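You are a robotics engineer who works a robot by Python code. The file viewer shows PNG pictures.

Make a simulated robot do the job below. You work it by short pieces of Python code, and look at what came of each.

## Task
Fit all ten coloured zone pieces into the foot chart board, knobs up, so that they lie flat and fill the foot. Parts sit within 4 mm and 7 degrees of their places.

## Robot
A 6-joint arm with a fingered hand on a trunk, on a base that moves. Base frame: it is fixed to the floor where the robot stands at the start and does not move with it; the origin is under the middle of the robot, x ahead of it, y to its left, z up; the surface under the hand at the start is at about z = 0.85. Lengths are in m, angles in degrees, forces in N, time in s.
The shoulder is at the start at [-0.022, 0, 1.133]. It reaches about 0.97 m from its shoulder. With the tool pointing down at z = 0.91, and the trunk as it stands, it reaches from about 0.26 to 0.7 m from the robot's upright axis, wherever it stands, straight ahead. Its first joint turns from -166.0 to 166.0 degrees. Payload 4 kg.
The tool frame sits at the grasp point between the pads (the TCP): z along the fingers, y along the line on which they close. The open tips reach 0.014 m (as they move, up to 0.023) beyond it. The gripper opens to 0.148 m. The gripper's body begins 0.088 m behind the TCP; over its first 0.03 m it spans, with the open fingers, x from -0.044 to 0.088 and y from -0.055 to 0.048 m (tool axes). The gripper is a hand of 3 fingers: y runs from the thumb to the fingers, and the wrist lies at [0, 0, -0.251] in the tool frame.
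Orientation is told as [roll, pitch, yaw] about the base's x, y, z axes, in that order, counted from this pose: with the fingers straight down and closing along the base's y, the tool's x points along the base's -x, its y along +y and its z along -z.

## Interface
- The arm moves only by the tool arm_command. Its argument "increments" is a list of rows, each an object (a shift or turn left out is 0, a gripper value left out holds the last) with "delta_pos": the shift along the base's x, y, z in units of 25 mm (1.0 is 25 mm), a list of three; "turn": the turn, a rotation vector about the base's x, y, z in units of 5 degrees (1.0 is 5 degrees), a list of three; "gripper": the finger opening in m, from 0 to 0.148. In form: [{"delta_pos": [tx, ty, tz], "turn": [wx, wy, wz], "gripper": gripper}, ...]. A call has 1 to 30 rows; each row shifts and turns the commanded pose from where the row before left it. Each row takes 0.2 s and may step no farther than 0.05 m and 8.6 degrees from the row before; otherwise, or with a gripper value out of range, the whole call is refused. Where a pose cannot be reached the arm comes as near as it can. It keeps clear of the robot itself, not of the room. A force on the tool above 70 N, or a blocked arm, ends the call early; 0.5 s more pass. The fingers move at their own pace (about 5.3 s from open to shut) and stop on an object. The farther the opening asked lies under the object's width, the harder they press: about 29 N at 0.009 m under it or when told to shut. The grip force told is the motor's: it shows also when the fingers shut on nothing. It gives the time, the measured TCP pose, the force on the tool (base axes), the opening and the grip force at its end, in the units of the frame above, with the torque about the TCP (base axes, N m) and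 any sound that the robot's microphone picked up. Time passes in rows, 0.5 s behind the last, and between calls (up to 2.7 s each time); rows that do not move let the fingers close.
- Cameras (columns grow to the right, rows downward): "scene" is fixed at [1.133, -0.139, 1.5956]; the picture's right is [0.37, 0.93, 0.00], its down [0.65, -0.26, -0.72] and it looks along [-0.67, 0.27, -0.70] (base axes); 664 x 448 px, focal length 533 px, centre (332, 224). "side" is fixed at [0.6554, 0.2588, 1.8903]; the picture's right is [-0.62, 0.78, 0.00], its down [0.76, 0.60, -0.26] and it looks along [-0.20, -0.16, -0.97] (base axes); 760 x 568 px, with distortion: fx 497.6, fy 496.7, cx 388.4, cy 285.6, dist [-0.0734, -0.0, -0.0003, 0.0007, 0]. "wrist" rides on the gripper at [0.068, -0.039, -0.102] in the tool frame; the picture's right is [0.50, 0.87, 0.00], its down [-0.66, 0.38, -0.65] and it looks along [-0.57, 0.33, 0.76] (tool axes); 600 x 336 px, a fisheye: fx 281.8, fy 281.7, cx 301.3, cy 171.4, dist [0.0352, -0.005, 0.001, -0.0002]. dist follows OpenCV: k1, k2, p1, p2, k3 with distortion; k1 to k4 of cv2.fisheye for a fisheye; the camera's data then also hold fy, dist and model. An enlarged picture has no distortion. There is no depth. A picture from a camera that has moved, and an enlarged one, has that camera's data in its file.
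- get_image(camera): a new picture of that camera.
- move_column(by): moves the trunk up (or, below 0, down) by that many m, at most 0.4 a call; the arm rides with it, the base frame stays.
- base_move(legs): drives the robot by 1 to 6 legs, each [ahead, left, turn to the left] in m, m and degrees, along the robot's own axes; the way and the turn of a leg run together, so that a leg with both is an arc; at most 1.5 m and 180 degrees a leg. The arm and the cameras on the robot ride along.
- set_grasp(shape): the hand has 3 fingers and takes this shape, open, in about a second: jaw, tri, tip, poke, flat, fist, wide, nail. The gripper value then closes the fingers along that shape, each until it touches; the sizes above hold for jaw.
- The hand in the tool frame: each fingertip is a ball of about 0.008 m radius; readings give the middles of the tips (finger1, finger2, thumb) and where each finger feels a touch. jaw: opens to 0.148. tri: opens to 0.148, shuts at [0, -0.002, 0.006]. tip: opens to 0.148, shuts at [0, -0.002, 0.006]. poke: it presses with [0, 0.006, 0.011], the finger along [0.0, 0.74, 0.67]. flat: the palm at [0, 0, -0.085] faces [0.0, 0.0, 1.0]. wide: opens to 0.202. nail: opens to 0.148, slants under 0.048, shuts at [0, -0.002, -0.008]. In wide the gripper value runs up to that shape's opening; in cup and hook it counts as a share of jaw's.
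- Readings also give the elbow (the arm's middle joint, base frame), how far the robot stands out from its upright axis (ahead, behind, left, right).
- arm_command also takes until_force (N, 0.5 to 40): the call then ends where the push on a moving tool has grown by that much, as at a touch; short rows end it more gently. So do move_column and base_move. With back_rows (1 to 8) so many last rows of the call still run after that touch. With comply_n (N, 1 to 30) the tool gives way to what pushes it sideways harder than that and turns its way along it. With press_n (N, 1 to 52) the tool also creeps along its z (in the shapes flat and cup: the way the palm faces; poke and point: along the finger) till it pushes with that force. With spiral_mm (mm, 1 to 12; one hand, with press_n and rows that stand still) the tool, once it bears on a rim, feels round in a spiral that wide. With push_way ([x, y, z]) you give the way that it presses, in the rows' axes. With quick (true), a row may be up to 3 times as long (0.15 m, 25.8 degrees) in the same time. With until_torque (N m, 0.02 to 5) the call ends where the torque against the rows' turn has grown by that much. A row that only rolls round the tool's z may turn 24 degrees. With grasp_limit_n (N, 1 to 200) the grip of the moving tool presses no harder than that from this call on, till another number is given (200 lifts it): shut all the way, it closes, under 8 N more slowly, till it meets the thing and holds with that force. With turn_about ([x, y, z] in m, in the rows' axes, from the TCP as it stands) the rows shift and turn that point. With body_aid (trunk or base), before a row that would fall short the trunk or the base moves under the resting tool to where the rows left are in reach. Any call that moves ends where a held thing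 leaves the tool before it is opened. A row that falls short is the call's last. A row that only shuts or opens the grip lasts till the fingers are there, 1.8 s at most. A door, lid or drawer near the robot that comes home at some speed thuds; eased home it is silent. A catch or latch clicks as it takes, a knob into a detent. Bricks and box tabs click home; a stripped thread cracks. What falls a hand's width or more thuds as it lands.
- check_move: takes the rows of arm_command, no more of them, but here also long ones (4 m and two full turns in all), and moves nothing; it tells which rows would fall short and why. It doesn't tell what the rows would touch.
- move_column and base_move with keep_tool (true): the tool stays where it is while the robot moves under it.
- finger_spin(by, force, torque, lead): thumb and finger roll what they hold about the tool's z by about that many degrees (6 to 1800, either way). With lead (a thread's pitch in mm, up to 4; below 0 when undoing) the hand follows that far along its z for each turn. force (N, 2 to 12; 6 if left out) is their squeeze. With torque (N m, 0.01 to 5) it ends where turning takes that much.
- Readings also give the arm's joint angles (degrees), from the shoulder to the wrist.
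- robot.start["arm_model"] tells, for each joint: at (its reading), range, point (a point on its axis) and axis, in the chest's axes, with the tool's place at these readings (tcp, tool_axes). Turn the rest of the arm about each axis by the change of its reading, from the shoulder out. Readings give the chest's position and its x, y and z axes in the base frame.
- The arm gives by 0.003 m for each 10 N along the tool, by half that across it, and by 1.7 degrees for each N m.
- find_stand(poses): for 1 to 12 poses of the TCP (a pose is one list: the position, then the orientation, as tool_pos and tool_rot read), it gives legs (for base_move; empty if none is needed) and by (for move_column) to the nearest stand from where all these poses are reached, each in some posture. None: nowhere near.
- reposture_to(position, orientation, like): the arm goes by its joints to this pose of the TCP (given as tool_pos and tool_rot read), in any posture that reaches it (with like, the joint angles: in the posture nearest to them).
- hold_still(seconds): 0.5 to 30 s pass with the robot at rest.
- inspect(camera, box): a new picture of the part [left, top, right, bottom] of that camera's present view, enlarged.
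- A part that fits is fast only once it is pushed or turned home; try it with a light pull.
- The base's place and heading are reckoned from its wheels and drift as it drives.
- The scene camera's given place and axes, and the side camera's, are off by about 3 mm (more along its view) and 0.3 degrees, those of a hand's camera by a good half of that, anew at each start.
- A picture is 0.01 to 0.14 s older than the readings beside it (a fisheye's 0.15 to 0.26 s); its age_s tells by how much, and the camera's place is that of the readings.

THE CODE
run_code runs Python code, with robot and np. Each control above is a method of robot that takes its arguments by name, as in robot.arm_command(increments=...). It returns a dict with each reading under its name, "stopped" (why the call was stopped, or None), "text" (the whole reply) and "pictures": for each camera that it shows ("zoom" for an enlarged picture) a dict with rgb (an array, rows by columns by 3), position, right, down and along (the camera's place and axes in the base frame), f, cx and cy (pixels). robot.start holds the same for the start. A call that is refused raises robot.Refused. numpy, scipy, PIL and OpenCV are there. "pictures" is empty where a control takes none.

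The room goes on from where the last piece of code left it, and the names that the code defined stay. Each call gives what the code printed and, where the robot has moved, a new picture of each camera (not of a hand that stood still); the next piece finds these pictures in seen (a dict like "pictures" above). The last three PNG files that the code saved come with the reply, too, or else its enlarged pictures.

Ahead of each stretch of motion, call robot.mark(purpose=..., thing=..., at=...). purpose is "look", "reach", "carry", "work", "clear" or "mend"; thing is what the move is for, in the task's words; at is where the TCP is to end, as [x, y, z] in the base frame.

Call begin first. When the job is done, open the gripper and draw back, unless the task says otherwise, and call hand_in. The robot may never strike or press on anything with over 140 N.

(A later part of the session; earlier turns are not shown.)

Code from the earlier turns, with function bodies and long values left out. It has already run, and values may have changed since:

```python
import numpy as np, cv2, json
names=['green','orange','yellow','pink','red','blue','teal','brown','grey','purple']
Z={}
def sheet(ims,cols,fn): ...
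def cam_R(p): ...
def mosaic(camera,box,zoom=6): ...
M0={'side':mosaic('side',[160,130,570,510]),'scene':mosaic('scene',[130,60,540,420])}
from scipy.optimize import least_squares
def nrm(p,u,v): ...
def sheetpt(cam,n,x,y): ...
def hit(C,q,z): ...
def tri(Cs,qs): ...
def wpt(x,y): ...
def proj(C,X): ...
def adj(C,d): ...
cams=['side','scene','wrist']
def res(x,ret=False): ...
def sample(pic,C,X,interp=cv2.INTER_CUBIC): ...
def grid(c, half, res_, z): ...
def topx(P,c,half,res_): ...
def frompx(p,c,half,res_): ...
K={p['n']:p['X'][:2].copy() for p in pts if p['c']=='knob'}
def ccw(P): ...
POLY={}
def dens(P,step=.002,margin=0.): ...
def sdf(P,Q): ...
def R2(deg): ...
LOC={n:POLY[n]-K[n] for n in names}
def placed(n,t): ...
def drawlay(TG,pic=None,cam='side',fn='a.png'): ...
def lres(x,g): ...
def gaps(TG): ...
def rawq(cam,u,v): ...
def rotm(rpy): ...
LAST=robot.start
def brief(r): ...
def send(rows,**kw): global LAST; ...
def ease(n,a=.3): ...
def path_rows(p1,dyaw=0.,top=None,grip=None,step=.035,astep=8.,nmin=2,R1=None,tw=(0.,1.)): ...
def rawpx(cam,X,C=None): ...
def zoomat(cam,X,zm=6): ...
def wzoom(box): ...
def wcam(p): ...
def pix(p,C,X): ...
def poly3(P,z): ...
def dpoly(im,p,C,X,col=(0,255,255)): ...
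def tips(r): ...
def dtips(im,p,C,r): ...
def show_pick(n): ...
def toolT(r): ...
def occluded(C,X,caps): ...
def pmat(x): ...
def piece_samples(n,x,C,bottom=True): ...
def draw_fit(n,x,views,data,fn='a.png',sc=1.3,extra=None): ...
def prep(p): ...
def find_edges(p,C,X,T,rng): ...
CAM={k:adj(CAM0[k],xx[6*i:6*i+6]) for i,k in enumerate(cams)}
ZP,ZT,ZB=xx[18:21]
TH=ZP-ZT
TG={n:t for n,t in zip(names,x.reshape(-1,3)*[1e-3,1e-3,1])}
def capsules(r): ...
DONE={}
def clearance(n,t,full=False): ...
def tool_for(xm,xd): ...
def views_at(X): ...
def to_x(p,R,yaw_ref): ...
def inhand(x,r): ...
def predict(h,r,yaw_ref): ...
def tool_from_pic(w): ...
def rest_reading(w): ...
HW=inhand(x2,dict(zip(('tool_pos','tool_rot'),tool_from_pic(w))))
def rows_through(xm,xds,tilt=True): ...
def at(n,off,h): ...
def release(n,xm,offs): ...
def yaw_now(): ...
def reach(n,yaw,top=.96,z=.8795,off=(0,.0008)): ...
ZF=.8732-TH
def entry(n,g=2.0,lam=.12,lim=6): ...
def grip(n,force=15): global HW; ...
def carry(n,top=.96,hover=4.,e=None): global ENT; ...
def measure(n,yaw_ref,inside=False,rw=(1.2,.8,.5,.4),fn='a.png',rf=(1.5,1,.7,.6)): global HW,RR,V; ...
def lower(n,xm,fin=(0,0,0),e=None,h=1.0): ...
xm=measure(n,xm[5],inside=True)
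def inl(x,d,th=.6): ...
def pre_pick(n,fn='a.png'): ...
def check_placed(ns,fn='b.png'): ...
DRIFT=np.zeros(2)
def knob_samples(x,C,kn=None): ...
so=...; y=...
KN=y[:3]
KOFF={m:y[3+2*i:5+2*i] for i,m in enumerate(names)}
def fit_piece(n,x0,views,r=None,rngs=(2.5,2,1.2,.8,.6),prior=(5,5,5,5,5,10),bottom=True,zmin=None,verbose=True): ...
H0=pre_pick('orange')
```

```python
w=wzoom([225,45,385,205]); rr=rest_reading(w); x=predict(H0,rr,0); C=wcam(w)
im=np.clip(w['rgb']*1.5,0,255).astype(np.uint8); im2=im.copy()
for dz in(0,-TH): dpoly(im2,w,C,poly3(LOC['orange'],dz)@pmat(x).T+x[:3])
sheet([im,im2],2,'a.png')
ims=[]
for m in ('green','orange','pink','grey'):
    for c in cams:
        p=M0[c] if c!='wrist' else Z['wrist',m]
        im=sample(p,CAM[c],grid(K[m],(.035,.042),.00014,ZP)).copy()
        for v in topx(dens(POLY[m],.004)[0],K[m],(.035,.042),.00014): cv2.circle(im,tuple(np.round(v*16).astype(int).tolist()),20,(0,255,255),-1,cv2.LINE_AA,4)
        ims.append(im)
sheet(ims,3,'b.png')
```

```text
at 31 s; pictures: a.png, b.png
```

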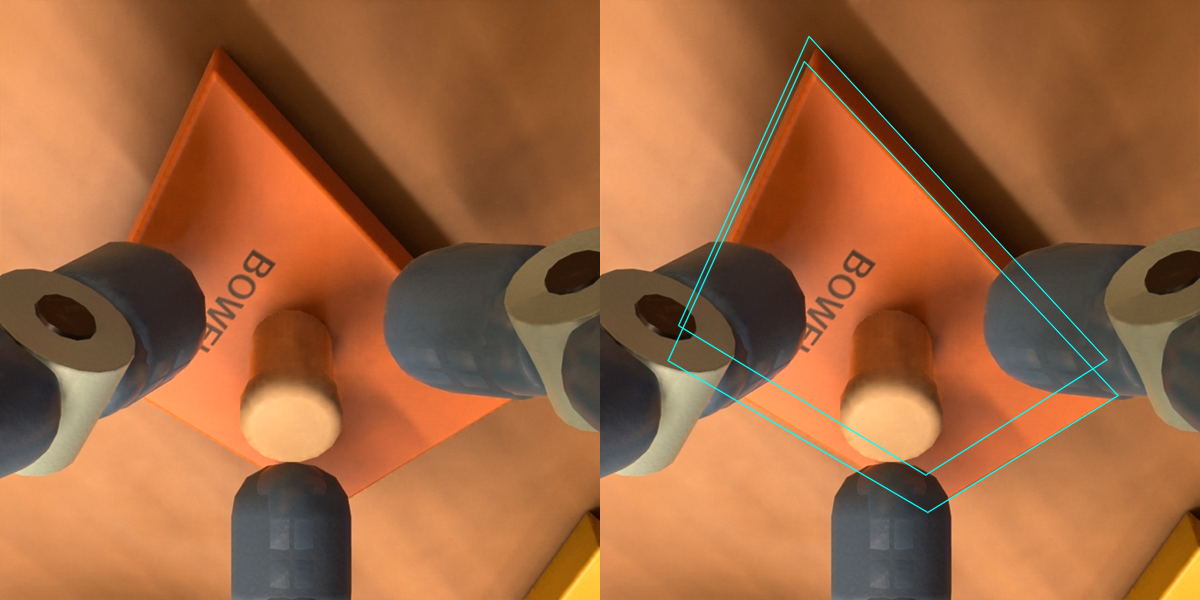

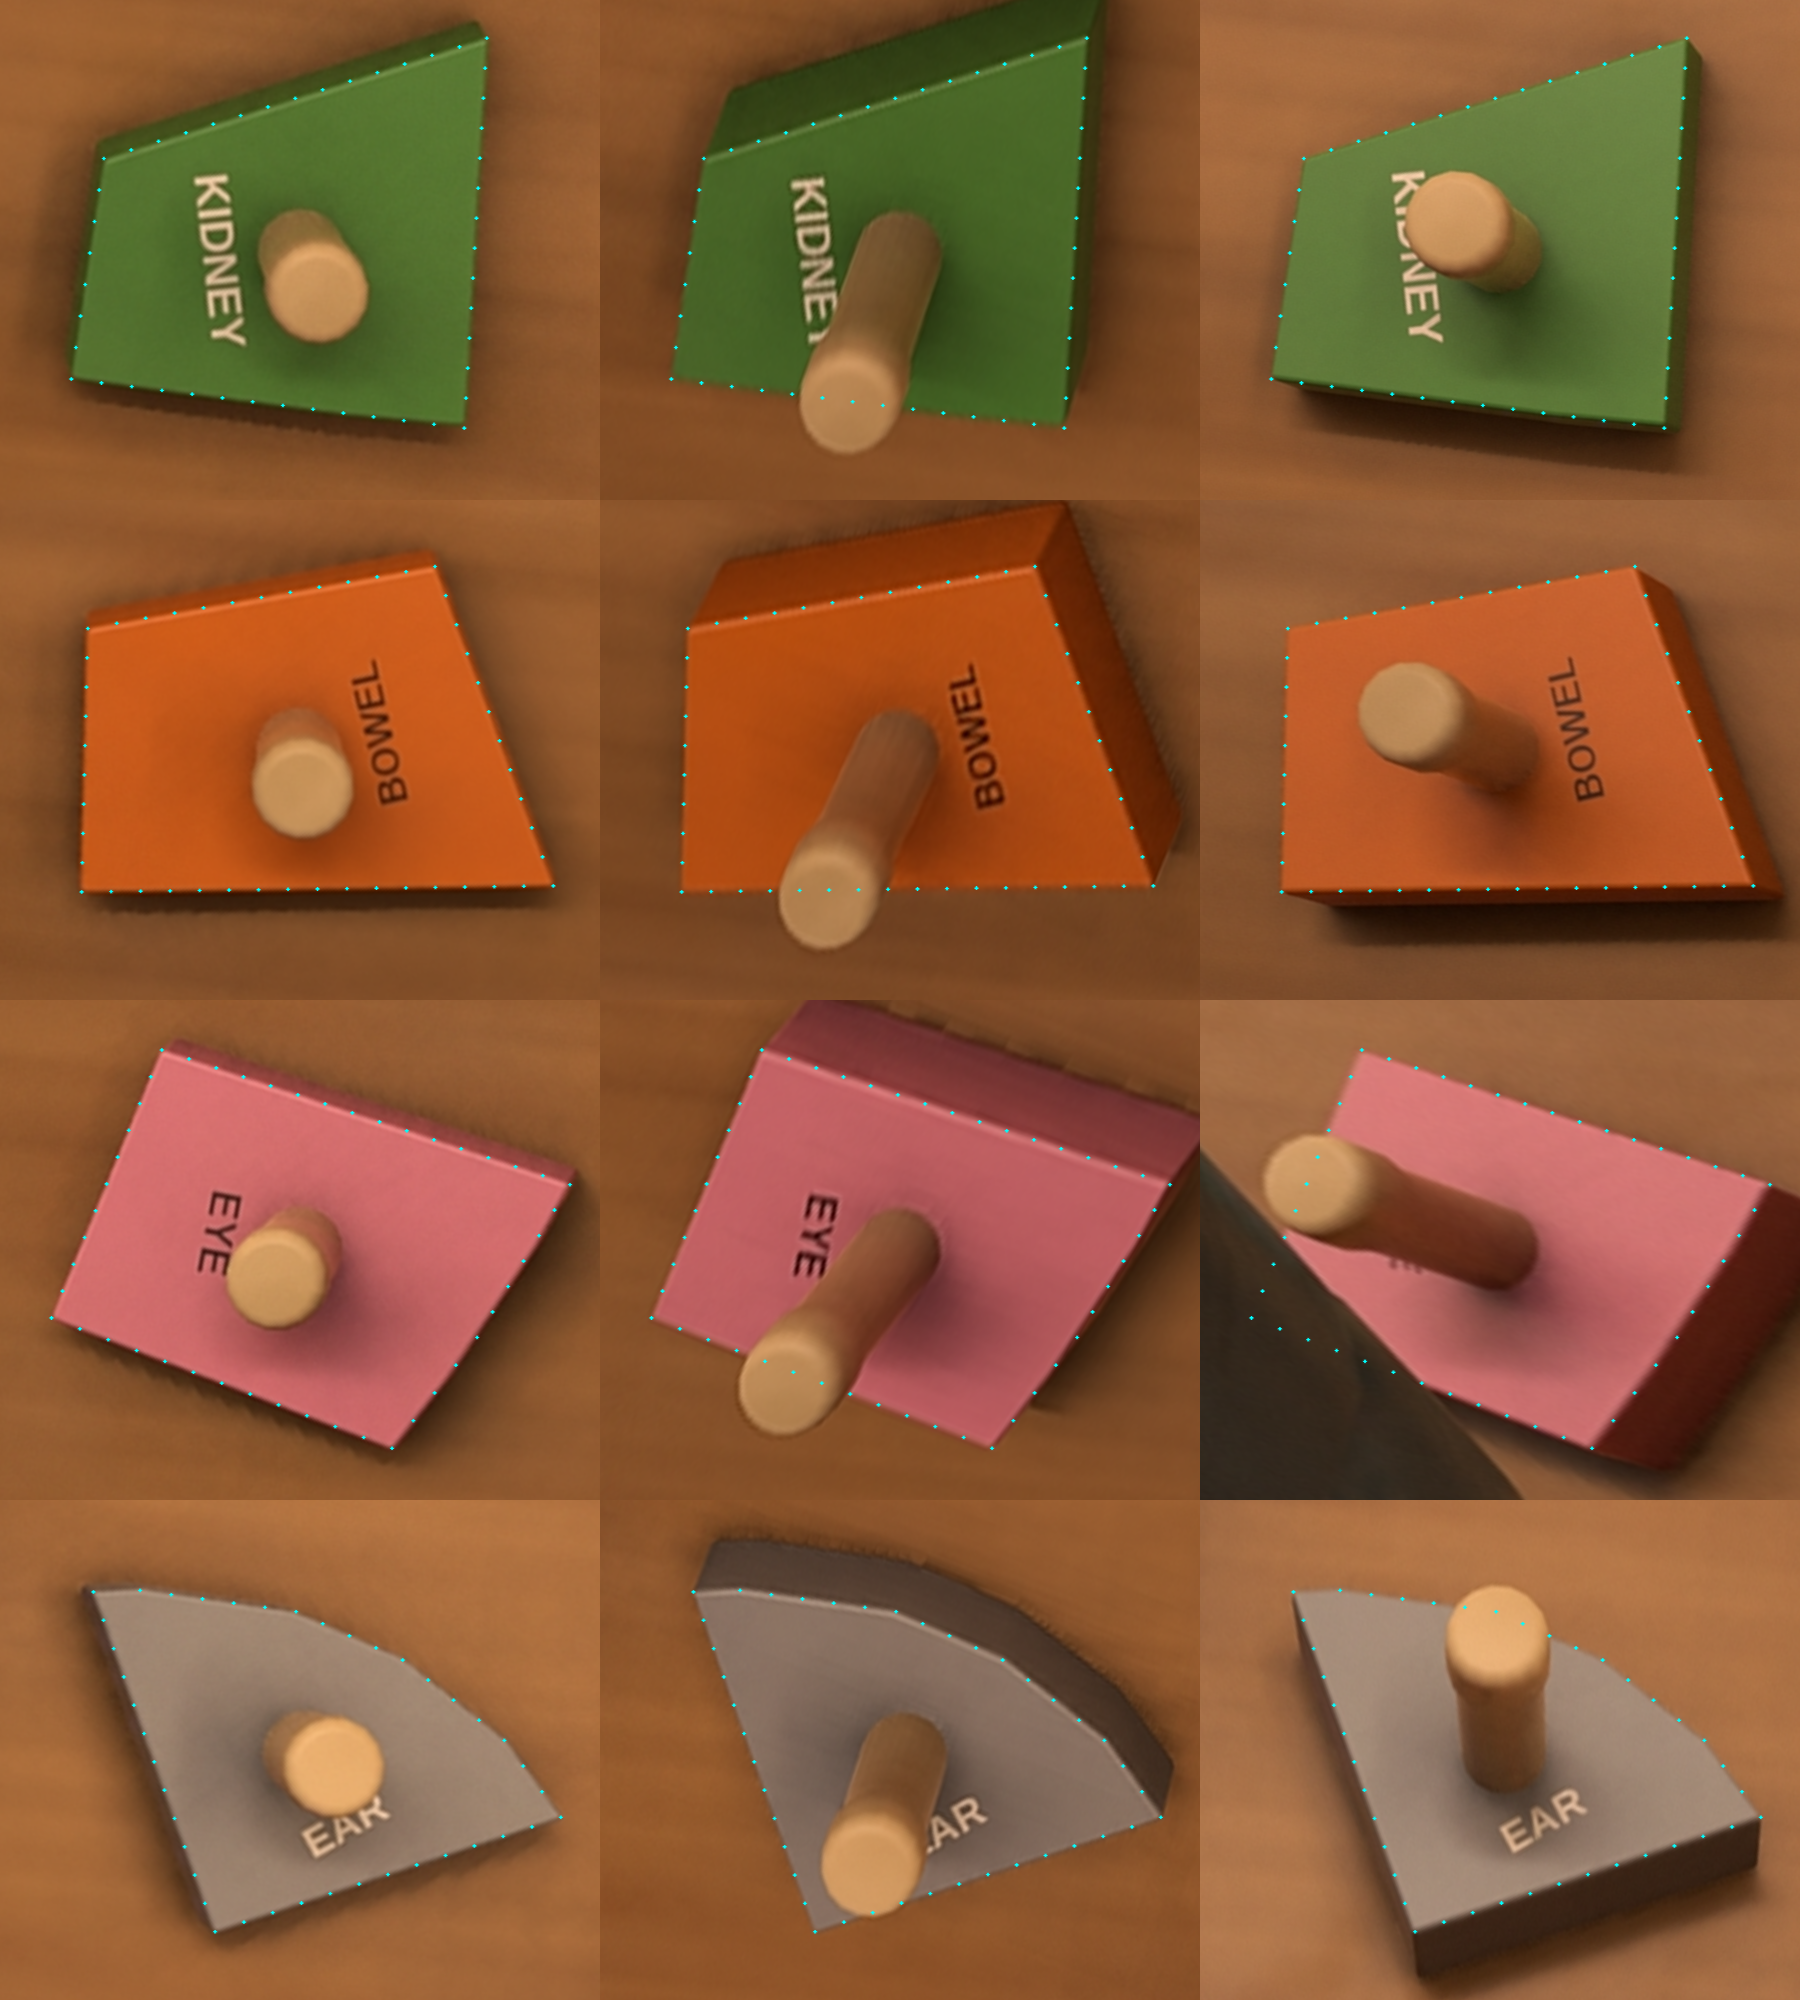

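```python
def inl(x,d,th=.6): return float(sum(((np.abs(((pix(p,C,Q@pmat(x).T+x[:3])-U)*nn).sum(1))<th)*np.where(Q[:,2]>.005,2,np.where(Q[:,2]<-.005,.4,1))).sum() for nm,p,C,Q,U,nn,w_ in d))
def find_edges(p,C,X,T,rng):
    u=pix(p,C,X); t=pix(p,C,X+T*1e-4)-u; t/=np.linalg.norm(t,axis=1)[:,None]; nn=np.c_[-t[:,1],t[:,0]]
    sc=p['f']/((X-C[0])@C[1].T)[:,2]/1000; m=max(2.,rng*np.median(np.abs(sc))); o=np.arange(-m-1,m+1.01,.125)
    G=0
    for k in(-2,-1,0,1,2):
        U=(u[:,None]+nn[:,None]*o[None,:,None]+t[:,None]*k).astype(np.float32); G=G+cv2.remap(prep(p),U[...,0],U[...,1],cv2.INTER_LINEAR)/5
    D=G[:,16:]-G[:,:-16]; A=G[:,16:]+G[:,:-16]+1; A/=np.linalg.norm(A,axis=-1,keepdims=True); lum=(D*A).sum(-1); chrom=np.linalg.norm(D-lum[...,None]*A,axis=-1)
    g=np.sqrt(lum**2+(2.5*chrom)**2)/(G.mean((1,2))[:,None]+20); o=o[8:-8]
    j=np.argmax(g*np.exp(-.25*(o/m)**2),1); gm=g[np.arange(len(j)),j]
    H,W=p['rgb'].shape[:2]
    ok=(sc>0)&(j>0)&(j<len(o)-1)&(gm>.045)&(u[:,0]>m+3)&(u[:,1]>m+3)&(u[:,0]<W-m-3)&(u[:,1]<H-m-3)
    return u+nn*o[j][:,None],nn,ok,sc
def look_grip(n):
    global HW
    w=wzoom([170,20,430,280]); rr=rest_reading(w); Vw=[('wrist',w,wcam(w))]
    x0=predict((np.array([.0004,.0003,H0[0][2]-.0023]),H0[1]),rr,0); c=[]
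    for dy in (-5,-2.5,0,2.5,5):
        for rg in((2,1.5,1,.6,.4),(1,.6,.4)):
            x,d=fit_piece(n,x0+[0,0,0,0,0,dy],Vw,rr,rngs=rg,prior=(1,1,1,2,2,5),verbose=False); c.append((inl(x,d),x))
    best=max(c,key=lambda t:t[0])
    x,d=fit_piece(n,best[1],Vw,rr,rngs=(.6,.4),prior=(1,1,1,2,2,5))
    HW=inhand(x,rr); print('inliers',best[0],'in hand',(HW[0]*1000).round(2))
    draw_fit(n,x,Vw+[('scene',zoomat('scene',np.r_[K[n],.87]),CAM['scene'])],d,'b.png',sc=1.0); return x
def grip(n,force=15):
    send([dict(gripper=0.0),dict()],grasp_limit_n=force); print(LAST['fingertips']); return look_grip(n)
H0=pre_pick('orange')
xg=grip('orange')
```

```text
inl 54.400000000000006 [ 0.3557  0.2261  0.8603 -0.0264  0.0591  0.1183] knob foot in tool frame [ 0.05 -2.12 18.41]
{'t': 32.2, 'stopped': None, 'tool_pos': [0.3557, 0.2294, 0.8784], 'tool_rot': [0.0, 0.1, 18.3], 'wrist_force': [0.4, 0.5, 0.7], 'moment': [-0.01, 0.0, 0.0], 'gripper_width': 0.0111, 'grasp_force': 15.0} cmd [0.356  0.2281 0.8795] [ 0.  0. 18.]
[[0.0102, 0.0057, 0.0046], [-0.0099, 0.0053, 0.0056], [0.0003, -0.0087, 0.0046]]
orange pose [354.36 228.71 861.99] tilt [0.46 0.94] yaw -4.51 med 0.027 n [('wrist', 79)] sd [0.2  0.43 0.56 0.28 0.61 0.3 ]
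inliers 82.80000000000001 in hand [ 0.61  0.89 16.93]
at 32 s; pictures: scene, wrist, side, a.png, b.png
```

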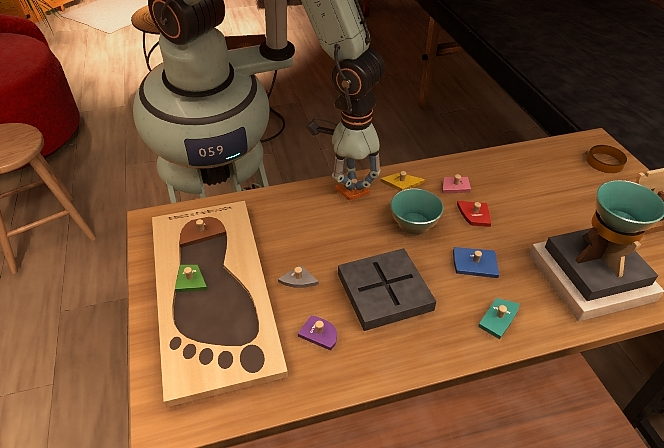

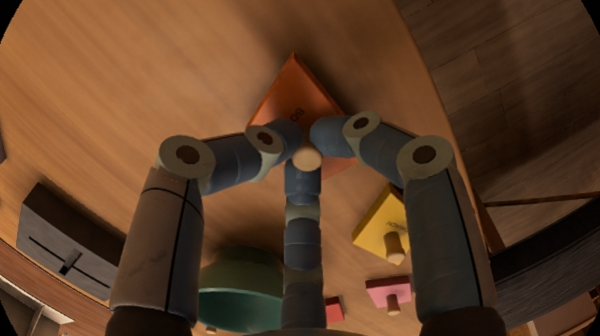

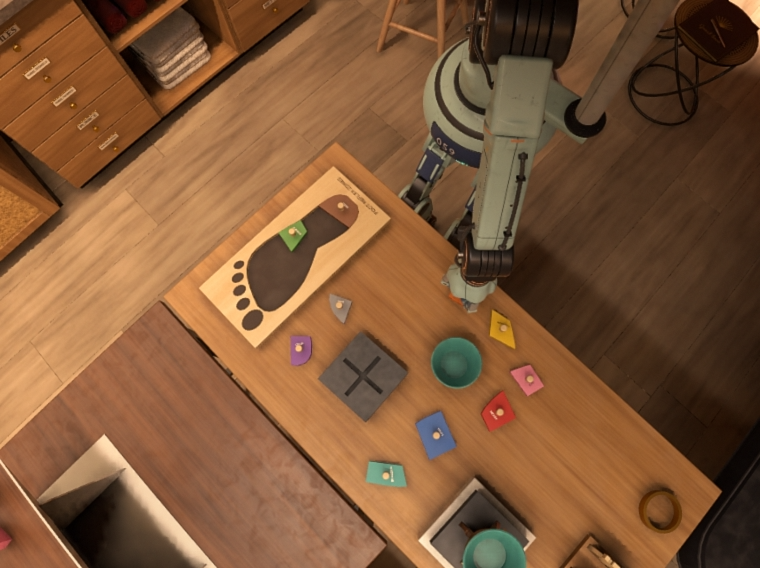

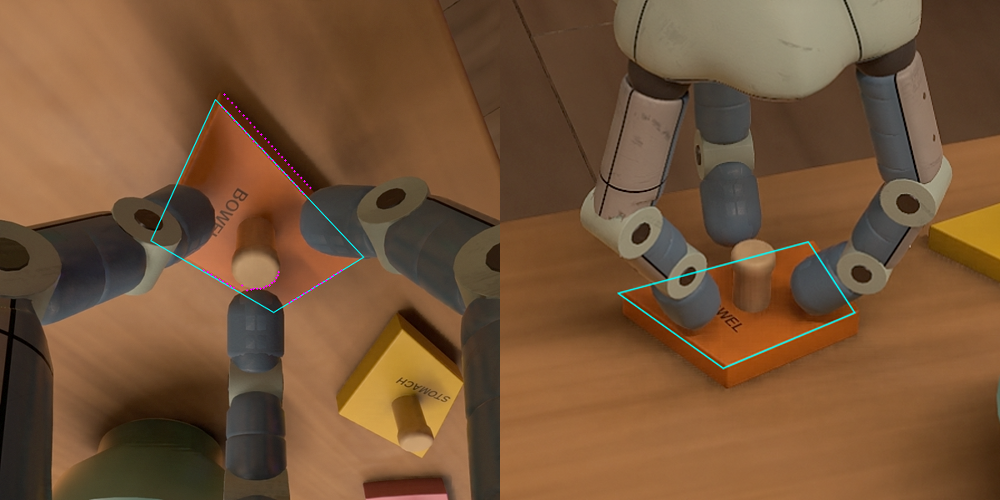

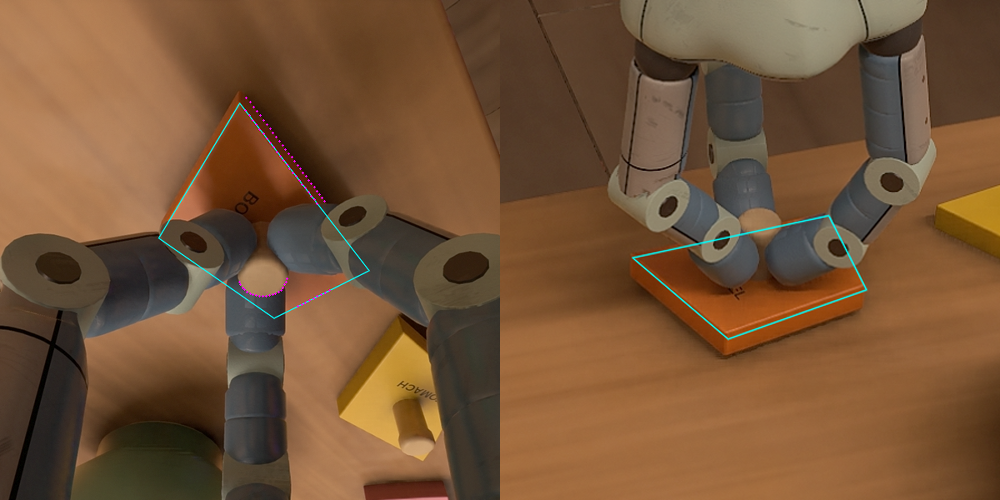

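```python
def piece_samples(n,x,C,bottom=True):
    Q,N,E=dens(LOC[n],.0015,.0015); R=pmat(x)
    Q3=poly3(Q,0); N3=poly3(N,0); T3=np.c_[-N[:,1],N[:,0],N[:,0]*0]
    v=C[0]-(Q3@R.T+x[:3]); v/=np.linalg.norm(v,axis=1)[:,None]; face=((N3@R.T)*v).sum(1)
    top=(face<0.01)|(face>.16); bot=(face>.01)&bottom
    return np.r_[Q3[top],Q3[bot]-[0,0,TH]],np.r_[T3[top],T3[bot]],np.r_[np.where(face[top]>.1,.6,1.),.6*np.ones(bot.sum())]
n='orange'; xg=look_grip(n)
BIAS=np.array([.0003,-.0018,.0002])
xd=carry(n,top=.96); xm=measure(n,xd[5])
```

```text
orange pose [354.03 227.95 862.99] tilt [0.28 0.23] yaw -4.5 med 0.034 n [('wrist', 103)] sd [0.12 0.15 0.24 0.26 0.44 0.3 ]
inliers 86.4 in hand [ 1.17  0.27 15.93]
entry [0.6889 5.3728 0.2807] {'wall': 6.05, 'brown': 2.0, 'green': 2.0}
{'t': 36.7, 'stopped': None, 'tool_pos': [0.4202, -0.1195, 0.9029], 'tool_rot': [-0.5, -0.1, -86.5], 'wrist_force': [-0.8, 0.5, 0.4], 'moment': [-0.01, -0.02, -0.04], 'gripper_width': 0.0105, 'grasp_force': 15.2} cmd [ 0.4205 -0.1204  0.9025] [ -0.2   -0.15 -86.44]
orange pose [ 421.14 -117.45  886.88] tilt [0.1  0.59] yaw -107.79 med 0.027 n [('wrist', 103)] sd [0.12 0.14 0.24 0.4  0.28 0.29]
orange pose [ 420.84 -119.39  886.66] tilt [0.15 0.61] yaw -107.81 med 0.051 n [('scene', 122), ('side', 82)] sd [0.11 0.06 0.14 0.27 0.2  0.17]
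inl 156 in hand [ 1.51  0.19 15.92] moved in hand [-0.1   0.33  0.01  0.2   0.39  1.47] seen-cmd [ 0.28 -0.47  0.06 -0.05  0.21 -0.18]
off target [0.57 7.04 1.56] {'wall': 7.16, 'brown': 1.25, 'green': 2.38} over floor 13.46
at 37 s; pictures: scene, wrist, side, b.png, a.png
```

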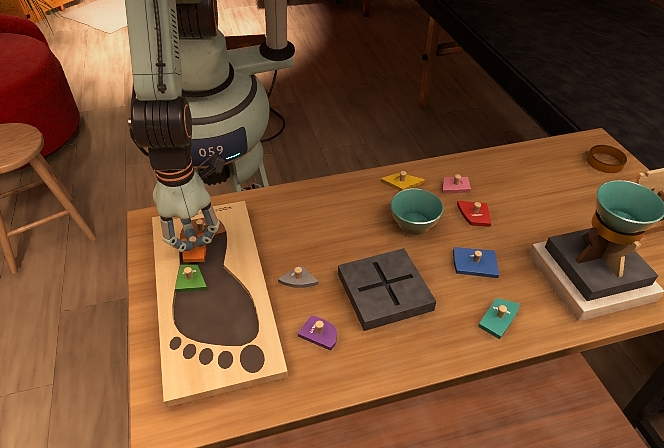

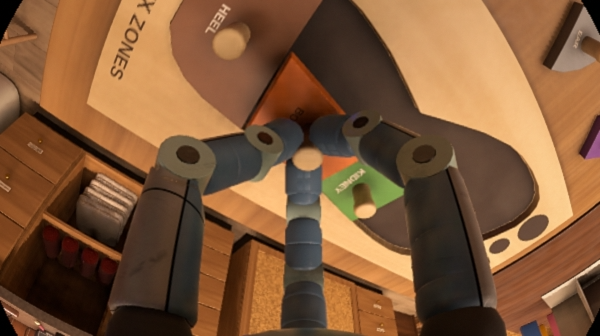

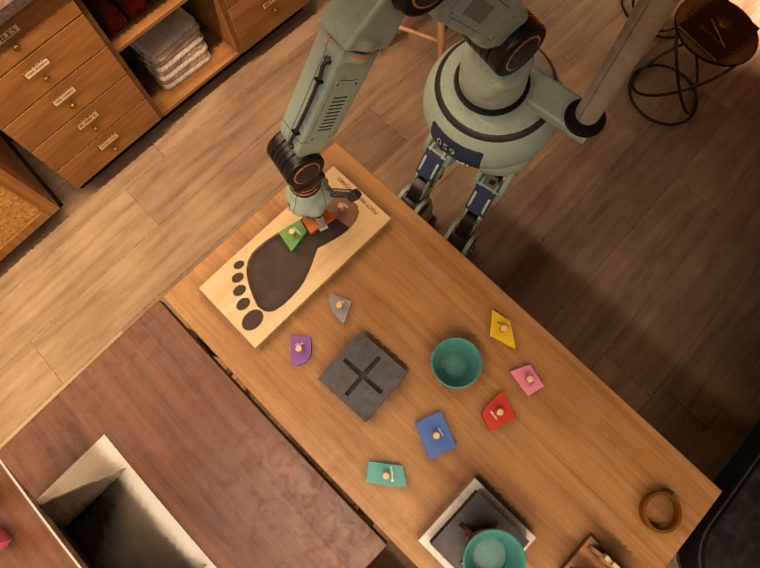

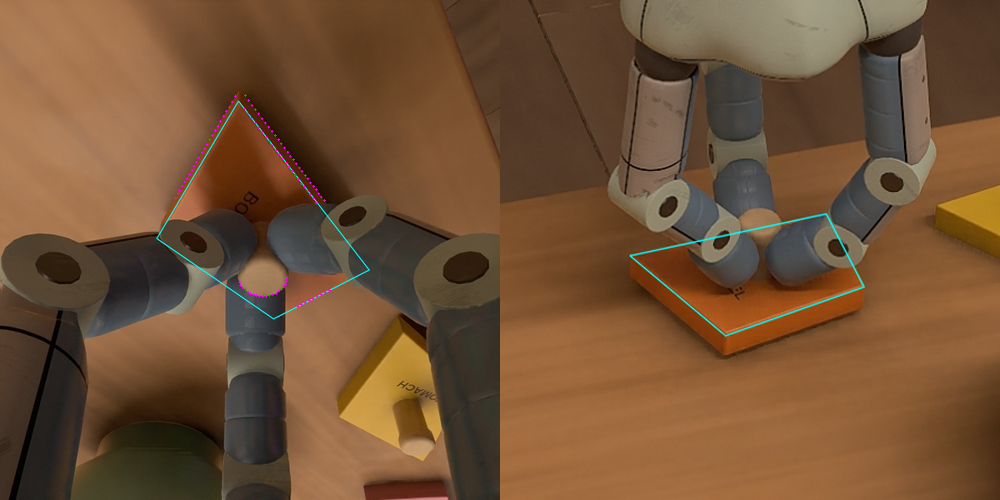

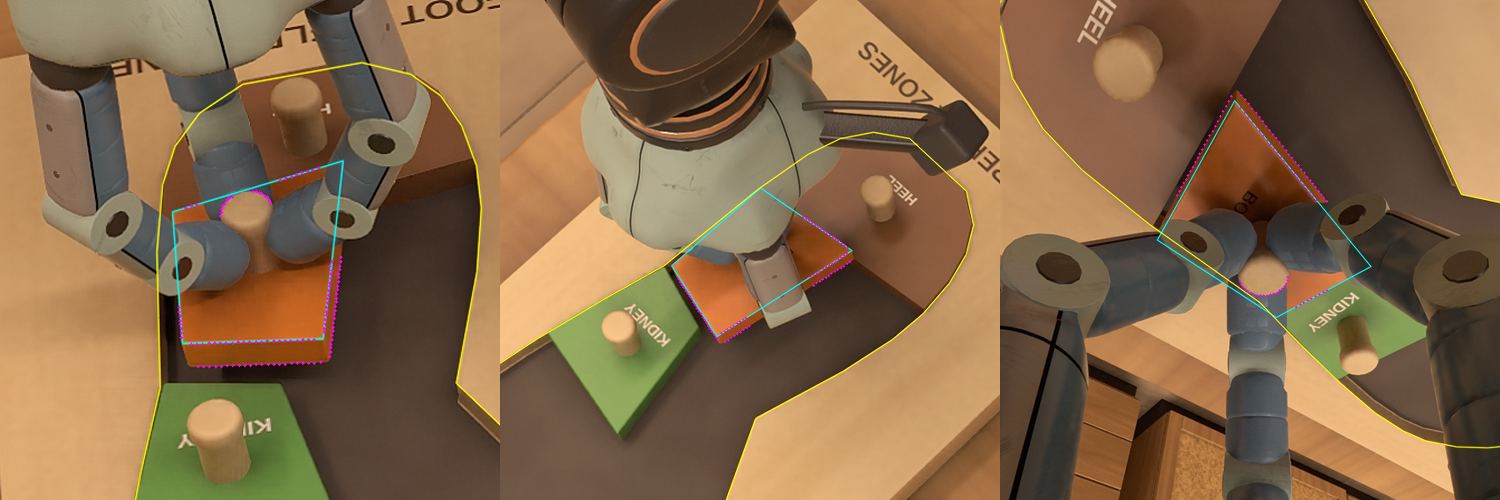

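```python
lower(n,xm,fin=(-.2,-.1,0),e=(.7,5.6,.2)); xm=measure(n,xm[5],inside=True)
```

```text
{'t': 38.0, 'stopped': None, 'tool_pos': [0.4194, -0.1268, 0.8894], 'tool_rot': [0.4, -0.5, -87.8], 'wrist_force': [-0.3, 1.4, -0.1], 'moment': [0.01, -0.01, 0.01], 'gripper_width': 0.0104, 'grasp_force': 14.8} cmd [ 0.4195 -0.1275  0.8901] [  0.4   -0.34 -88.01]
orange pose [ 420.71 -126.9   873.94] tilt [0.   0.03] yaw -109.53 med 0.017 n [('wrist', 52)] sd [0.39 0.37 0.59 0.76 0.38 0.51]
orange pose [ 420.26 -126.95  874.26] tilt [0.17 0.04] yaw -109.65 med 0.042 n [('scene', 73), ('side', 39)] sd [0.12 0.09 0.17 0.37 0.22 0.23]
inl 91 in hand [ 1.56  0.42 15.9 ] moved in hand [ 0.23  0.06  0.02  0.14  0.33 -0.53] seen-cmd [ 0.23 -0.94  0.1  -0.02 -0.07  0.06]
off target [-0.   -0.51 -0.28] {'wall': 0.27, 'brown': 1.01, 'green': 0.65} over floor 1.06
at 38 s; pictures: scene, wrist, side, a.png
```

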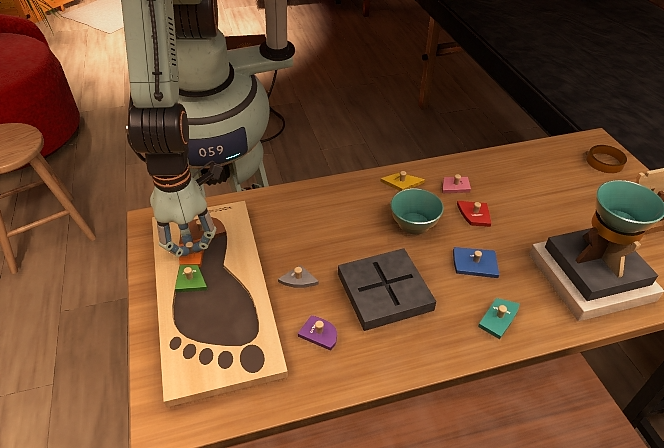

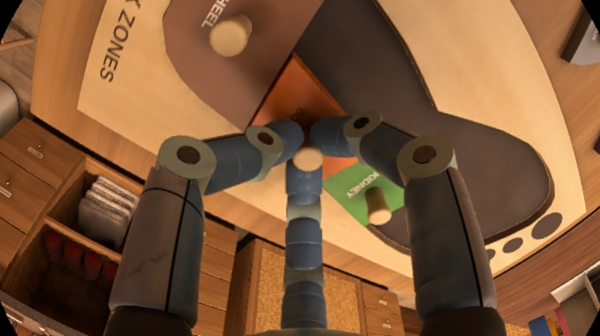

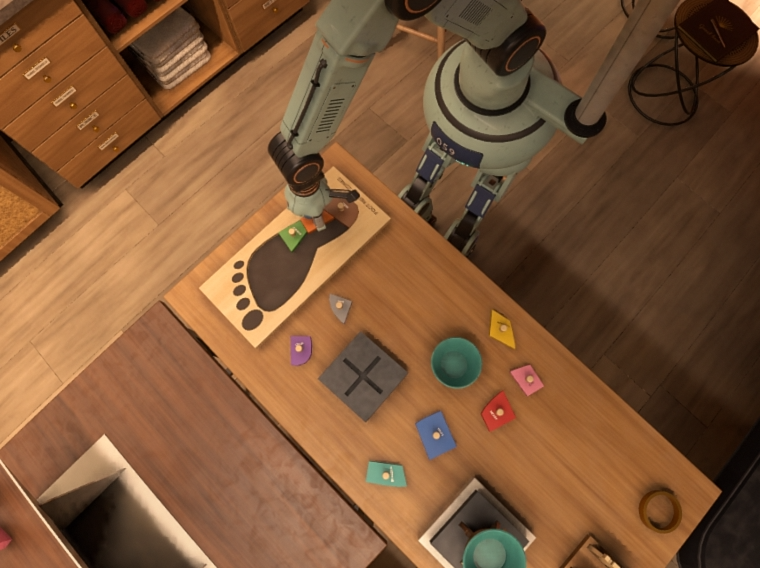

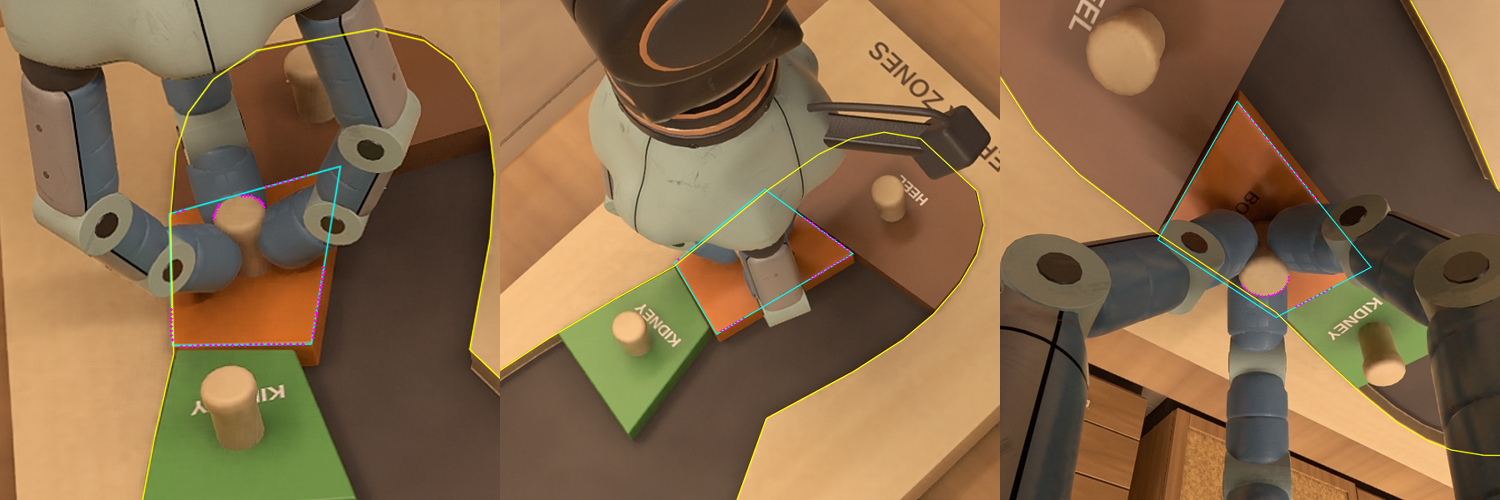

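```python
def pick_off(yaw): return tuple(np.array([0,.0003])+R2(yaw)@np.array([0.,-.0006]))
release('orange',xm,[])
reach('grey',-56,top=.945,off=pick_off(-56))
check_placed(['green','orange']); H0=pre_pick('grey')
if np.linalg.norm(H0[0][:2])<.0025: xg=grip('grey')
```

```text
{'t': 39.7, 'stopped': None, 'tool_pos': [0.419, -0.1271, 0.9159], 'tool_rot': [0.4, -0.6, -87.8], 'wrist_force': [-0.2, -0.1, -0.4], 'moment': [-0.02, 0.03, -0.02], 'gripper_width': 0.0282, 'grasp_force': 0.1} cmd [ 0.4195 -0.1275  0.9176] [  0.4   -0.34 -88.01]
{'t': 42.8, 'stopped': None, 'tool_pos': [0.5382, 0.0388, 0.8773], 'tool_rot': [-0.2, 0.0, -56.0], 'wrist_force': [0.3, 0.7, 0.1], 'moment': [0.01, 0.03, -0.01], 'gripper_width': 0.0282, 'grasp_force': 0.1} cmd [0.5386 0.0396 0.8795] [  0.   0. -56.]
green pose [ 478.52 -142.27  872.95] tilt [-0.42  0.39] yaw 77.44 med 0.063 n [('scene', 142), ('side', 100)] sd [0.09 0.05 0.12 0.21 0.16 0.14]
   off [-0.21 -0.37 -0.03] {'wall': 0.39} top over board 1.9
orange pose [ 420.16 -127.06  872.69] tilt [-0.45  0.96] yaw -109.74 med 0.072 n [('scene', 137), ('side', 37)] sd [0.19 0.06 0.21 0.22 0.24 0.19]
   off [ 0.04 -0.48 -0.25] {'wall': 0.33, 'brown': 1.07, 'green': 0.74} top over board 1.64
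inl 74.0 [ 0.5393  0.0404  0.8593  0.0373  0.0063 -0.1041] knob foot in tool frame [ 0.87  1.62 19.8 ]
{'t': 44.4, 'stopped': None, 'tool_pos': [0.5381, 0.0388, 0.8771], 'tool_rot': [-0.2, 0.0, -56.0], 'wrist_force': [-1.3, 0.3, 0.0], 'moment': [0.0, 0.01, 0.02], 'gripper_width': 0.0087, 'grasp_force': 15.1} cmd [0.5386 0.0396 0.8795] [  0.   0. -56.]
[[0.0099, 0.0046, 0.0058], [-0.0101, 0.0047, 0.0054], [0.0005, -0.0104, 0.0048]]
grey pose [537.2   39.71 862.63] tilt [-0.5   0.68] yaw -4.86 med 0.019 n [('wrist', 86)] sd [0.2  0.13 0.46 0.58 0.75 0.5 ]
inliers 83.60000000000001 in hand [ 1.43 -0.39 16.41]
at 44 s; pictures: scene, wrist, side, a.png, b.png
```

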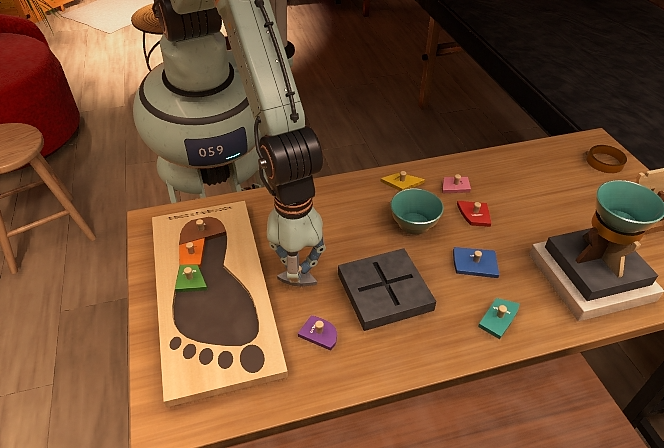

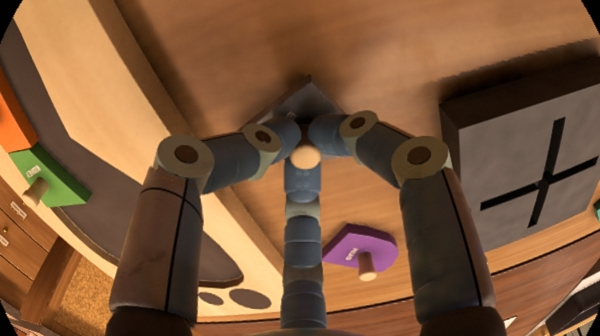

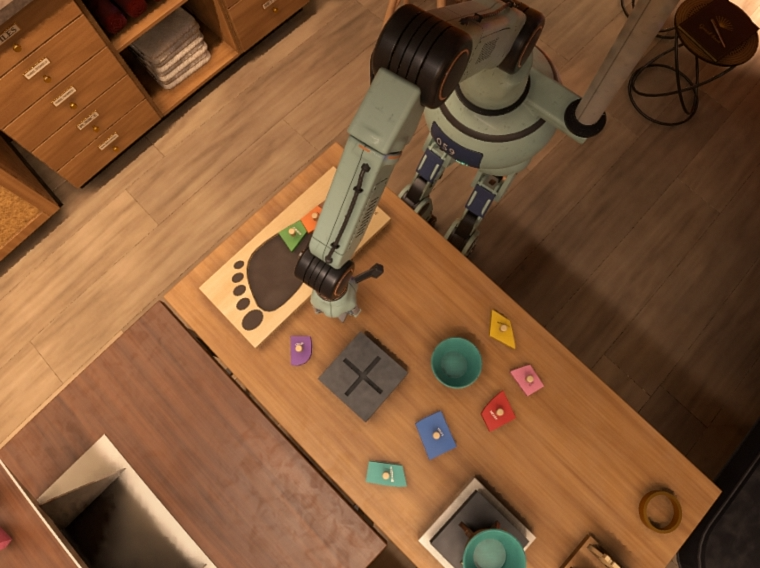

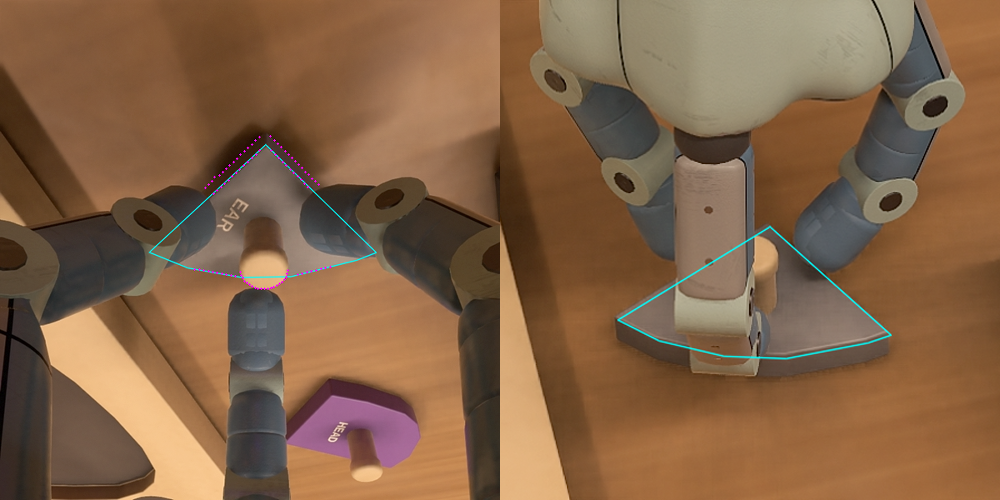

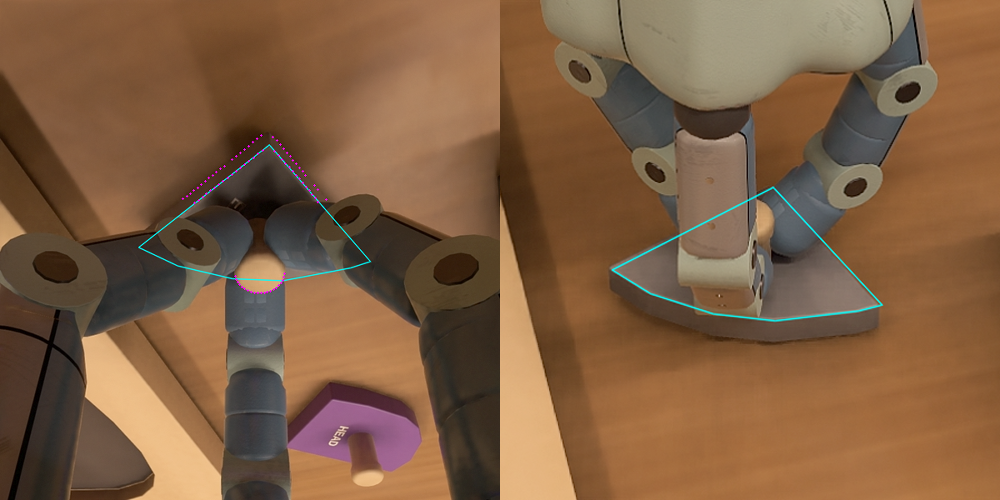

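```python
ZF=.8729-TH
n='grey'; BIAS=np.array([.0002,-.001,.0001])
xd=carry(n,top=.945); xm=measure(n,xd[5])
```

```text
entry [-0.7295  0.8789 -0.0411] {'wall': 2.0}
{'t': 47.1, 'stopped': None, 'tool_pos': [0.5806, -0.16, 0.9017], 'tool_rot': [0.6, 0.2, -86.5], 'wrist_force': [-0.3, 0.0, -0.1], 'moment': [-0.02, 0.0, 0.0], 'gripper_width': 0.0088, 'grasp_force': 14.8} cmd [ 0.5829 -0.1591  0.9031] [  0.71   0.01 -86.69]
grey pose [ 580.85 -159.45  885.82] tilt [0.12 0.17] yaw -35.65 med 0.018 n [('wrist', 86)] sd [0.14 0.17 0.41 0.57 0.5  0.44]
grey pose [ 581.16 -160.02  886.52] tilt [-0.12  0.97] yaw -35.58 med 0.05 n [('scene', 107), ('side', 39)] sd [0.13 0.07 0.19 0.32 0.28 0.22]
inl 90 in hand [ 1.56 -0.52 16.1 ] moved in hand [-0.14  0.12  0.31 -0.07  0.23 -0.24] seen-cmd [-1.36 -2.45 -0.48 -0.06  0.74  0.24]
off target [-2.43 -0.44 -0.04] {'wall': 0.68} over floor 13.62
at 47 s; pictures: scene, wrist, side, a.png
```

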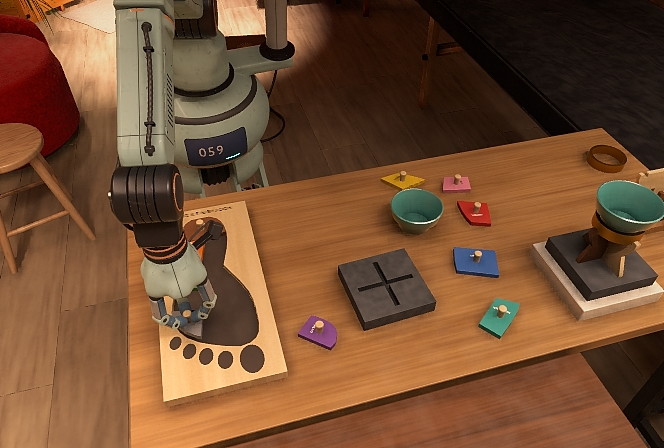

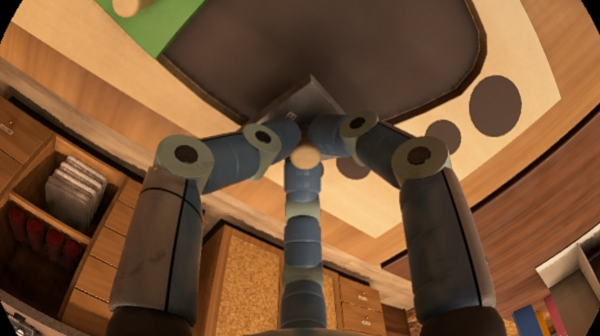

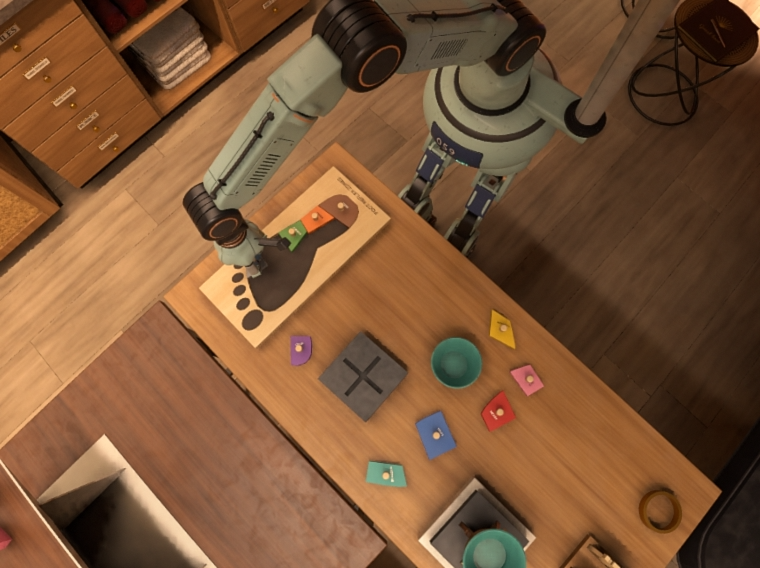

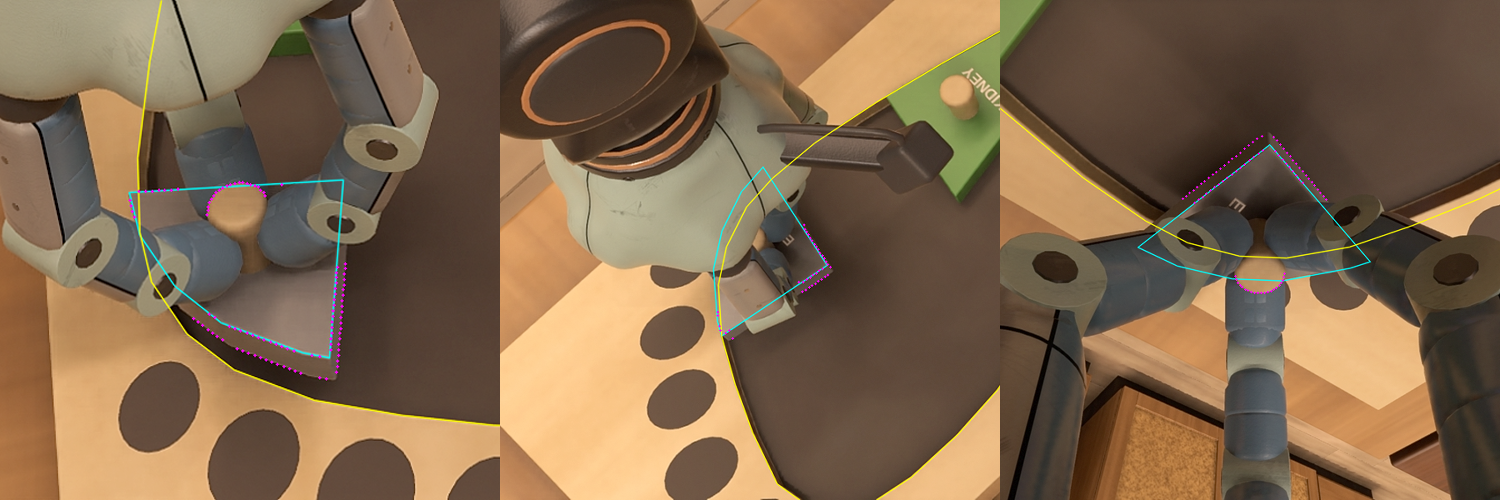

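```python
lower(n,xm,fin=(.35,-.25,0),e=(-1.6,.9,0)); xm=measure(n,xm[5],inside=True)
```

```text
{'t': 48.4, 'stopped': None, 'tool_pos': [0.5837, -0.1591, 0.8896], 'tool_rot': [1.4, -0.1, -86.6], 'wrist_force': [0.2, 0.2, 0.2], 'moment': [0.0, 0.0, 0.0], 'gripper_width': 0.0088, 'grasp_force': 15.4} cmd [ 0.5854 -0.159   0.8905] [  1.68   0.08 -86.65]
grey pose [ 584.63 -156.98  874.75] tilt [-0.1  -0.55] yaw -35.9 med 0.019 n [('wrist', 51)] sd [0.23 0.24 0.41 0.88 0.82 0.78]
grey pose [ 584.69 -158.77  874.29] tilt [0.14 0.15] yaw -36.39 med 0.068 n [('scene', 59), ('side', 15)] sd [0.18 0.12 0.26 0.45 0.3  0.29]
inl 38 in hand [ 1.57 -0.39 16.01] moved in hand [ 0.12  0.02  0.09  0.05  0.08 -0.27] seen-cmd [-0.72 -1.4  -0.2   0.03  0.81 -0.34]
off target [ 1.1   0.81 -0.85] {'wall': 0.14} over floor 1.39
at 48 s; pictures: scene, wrist, side, a.png
```

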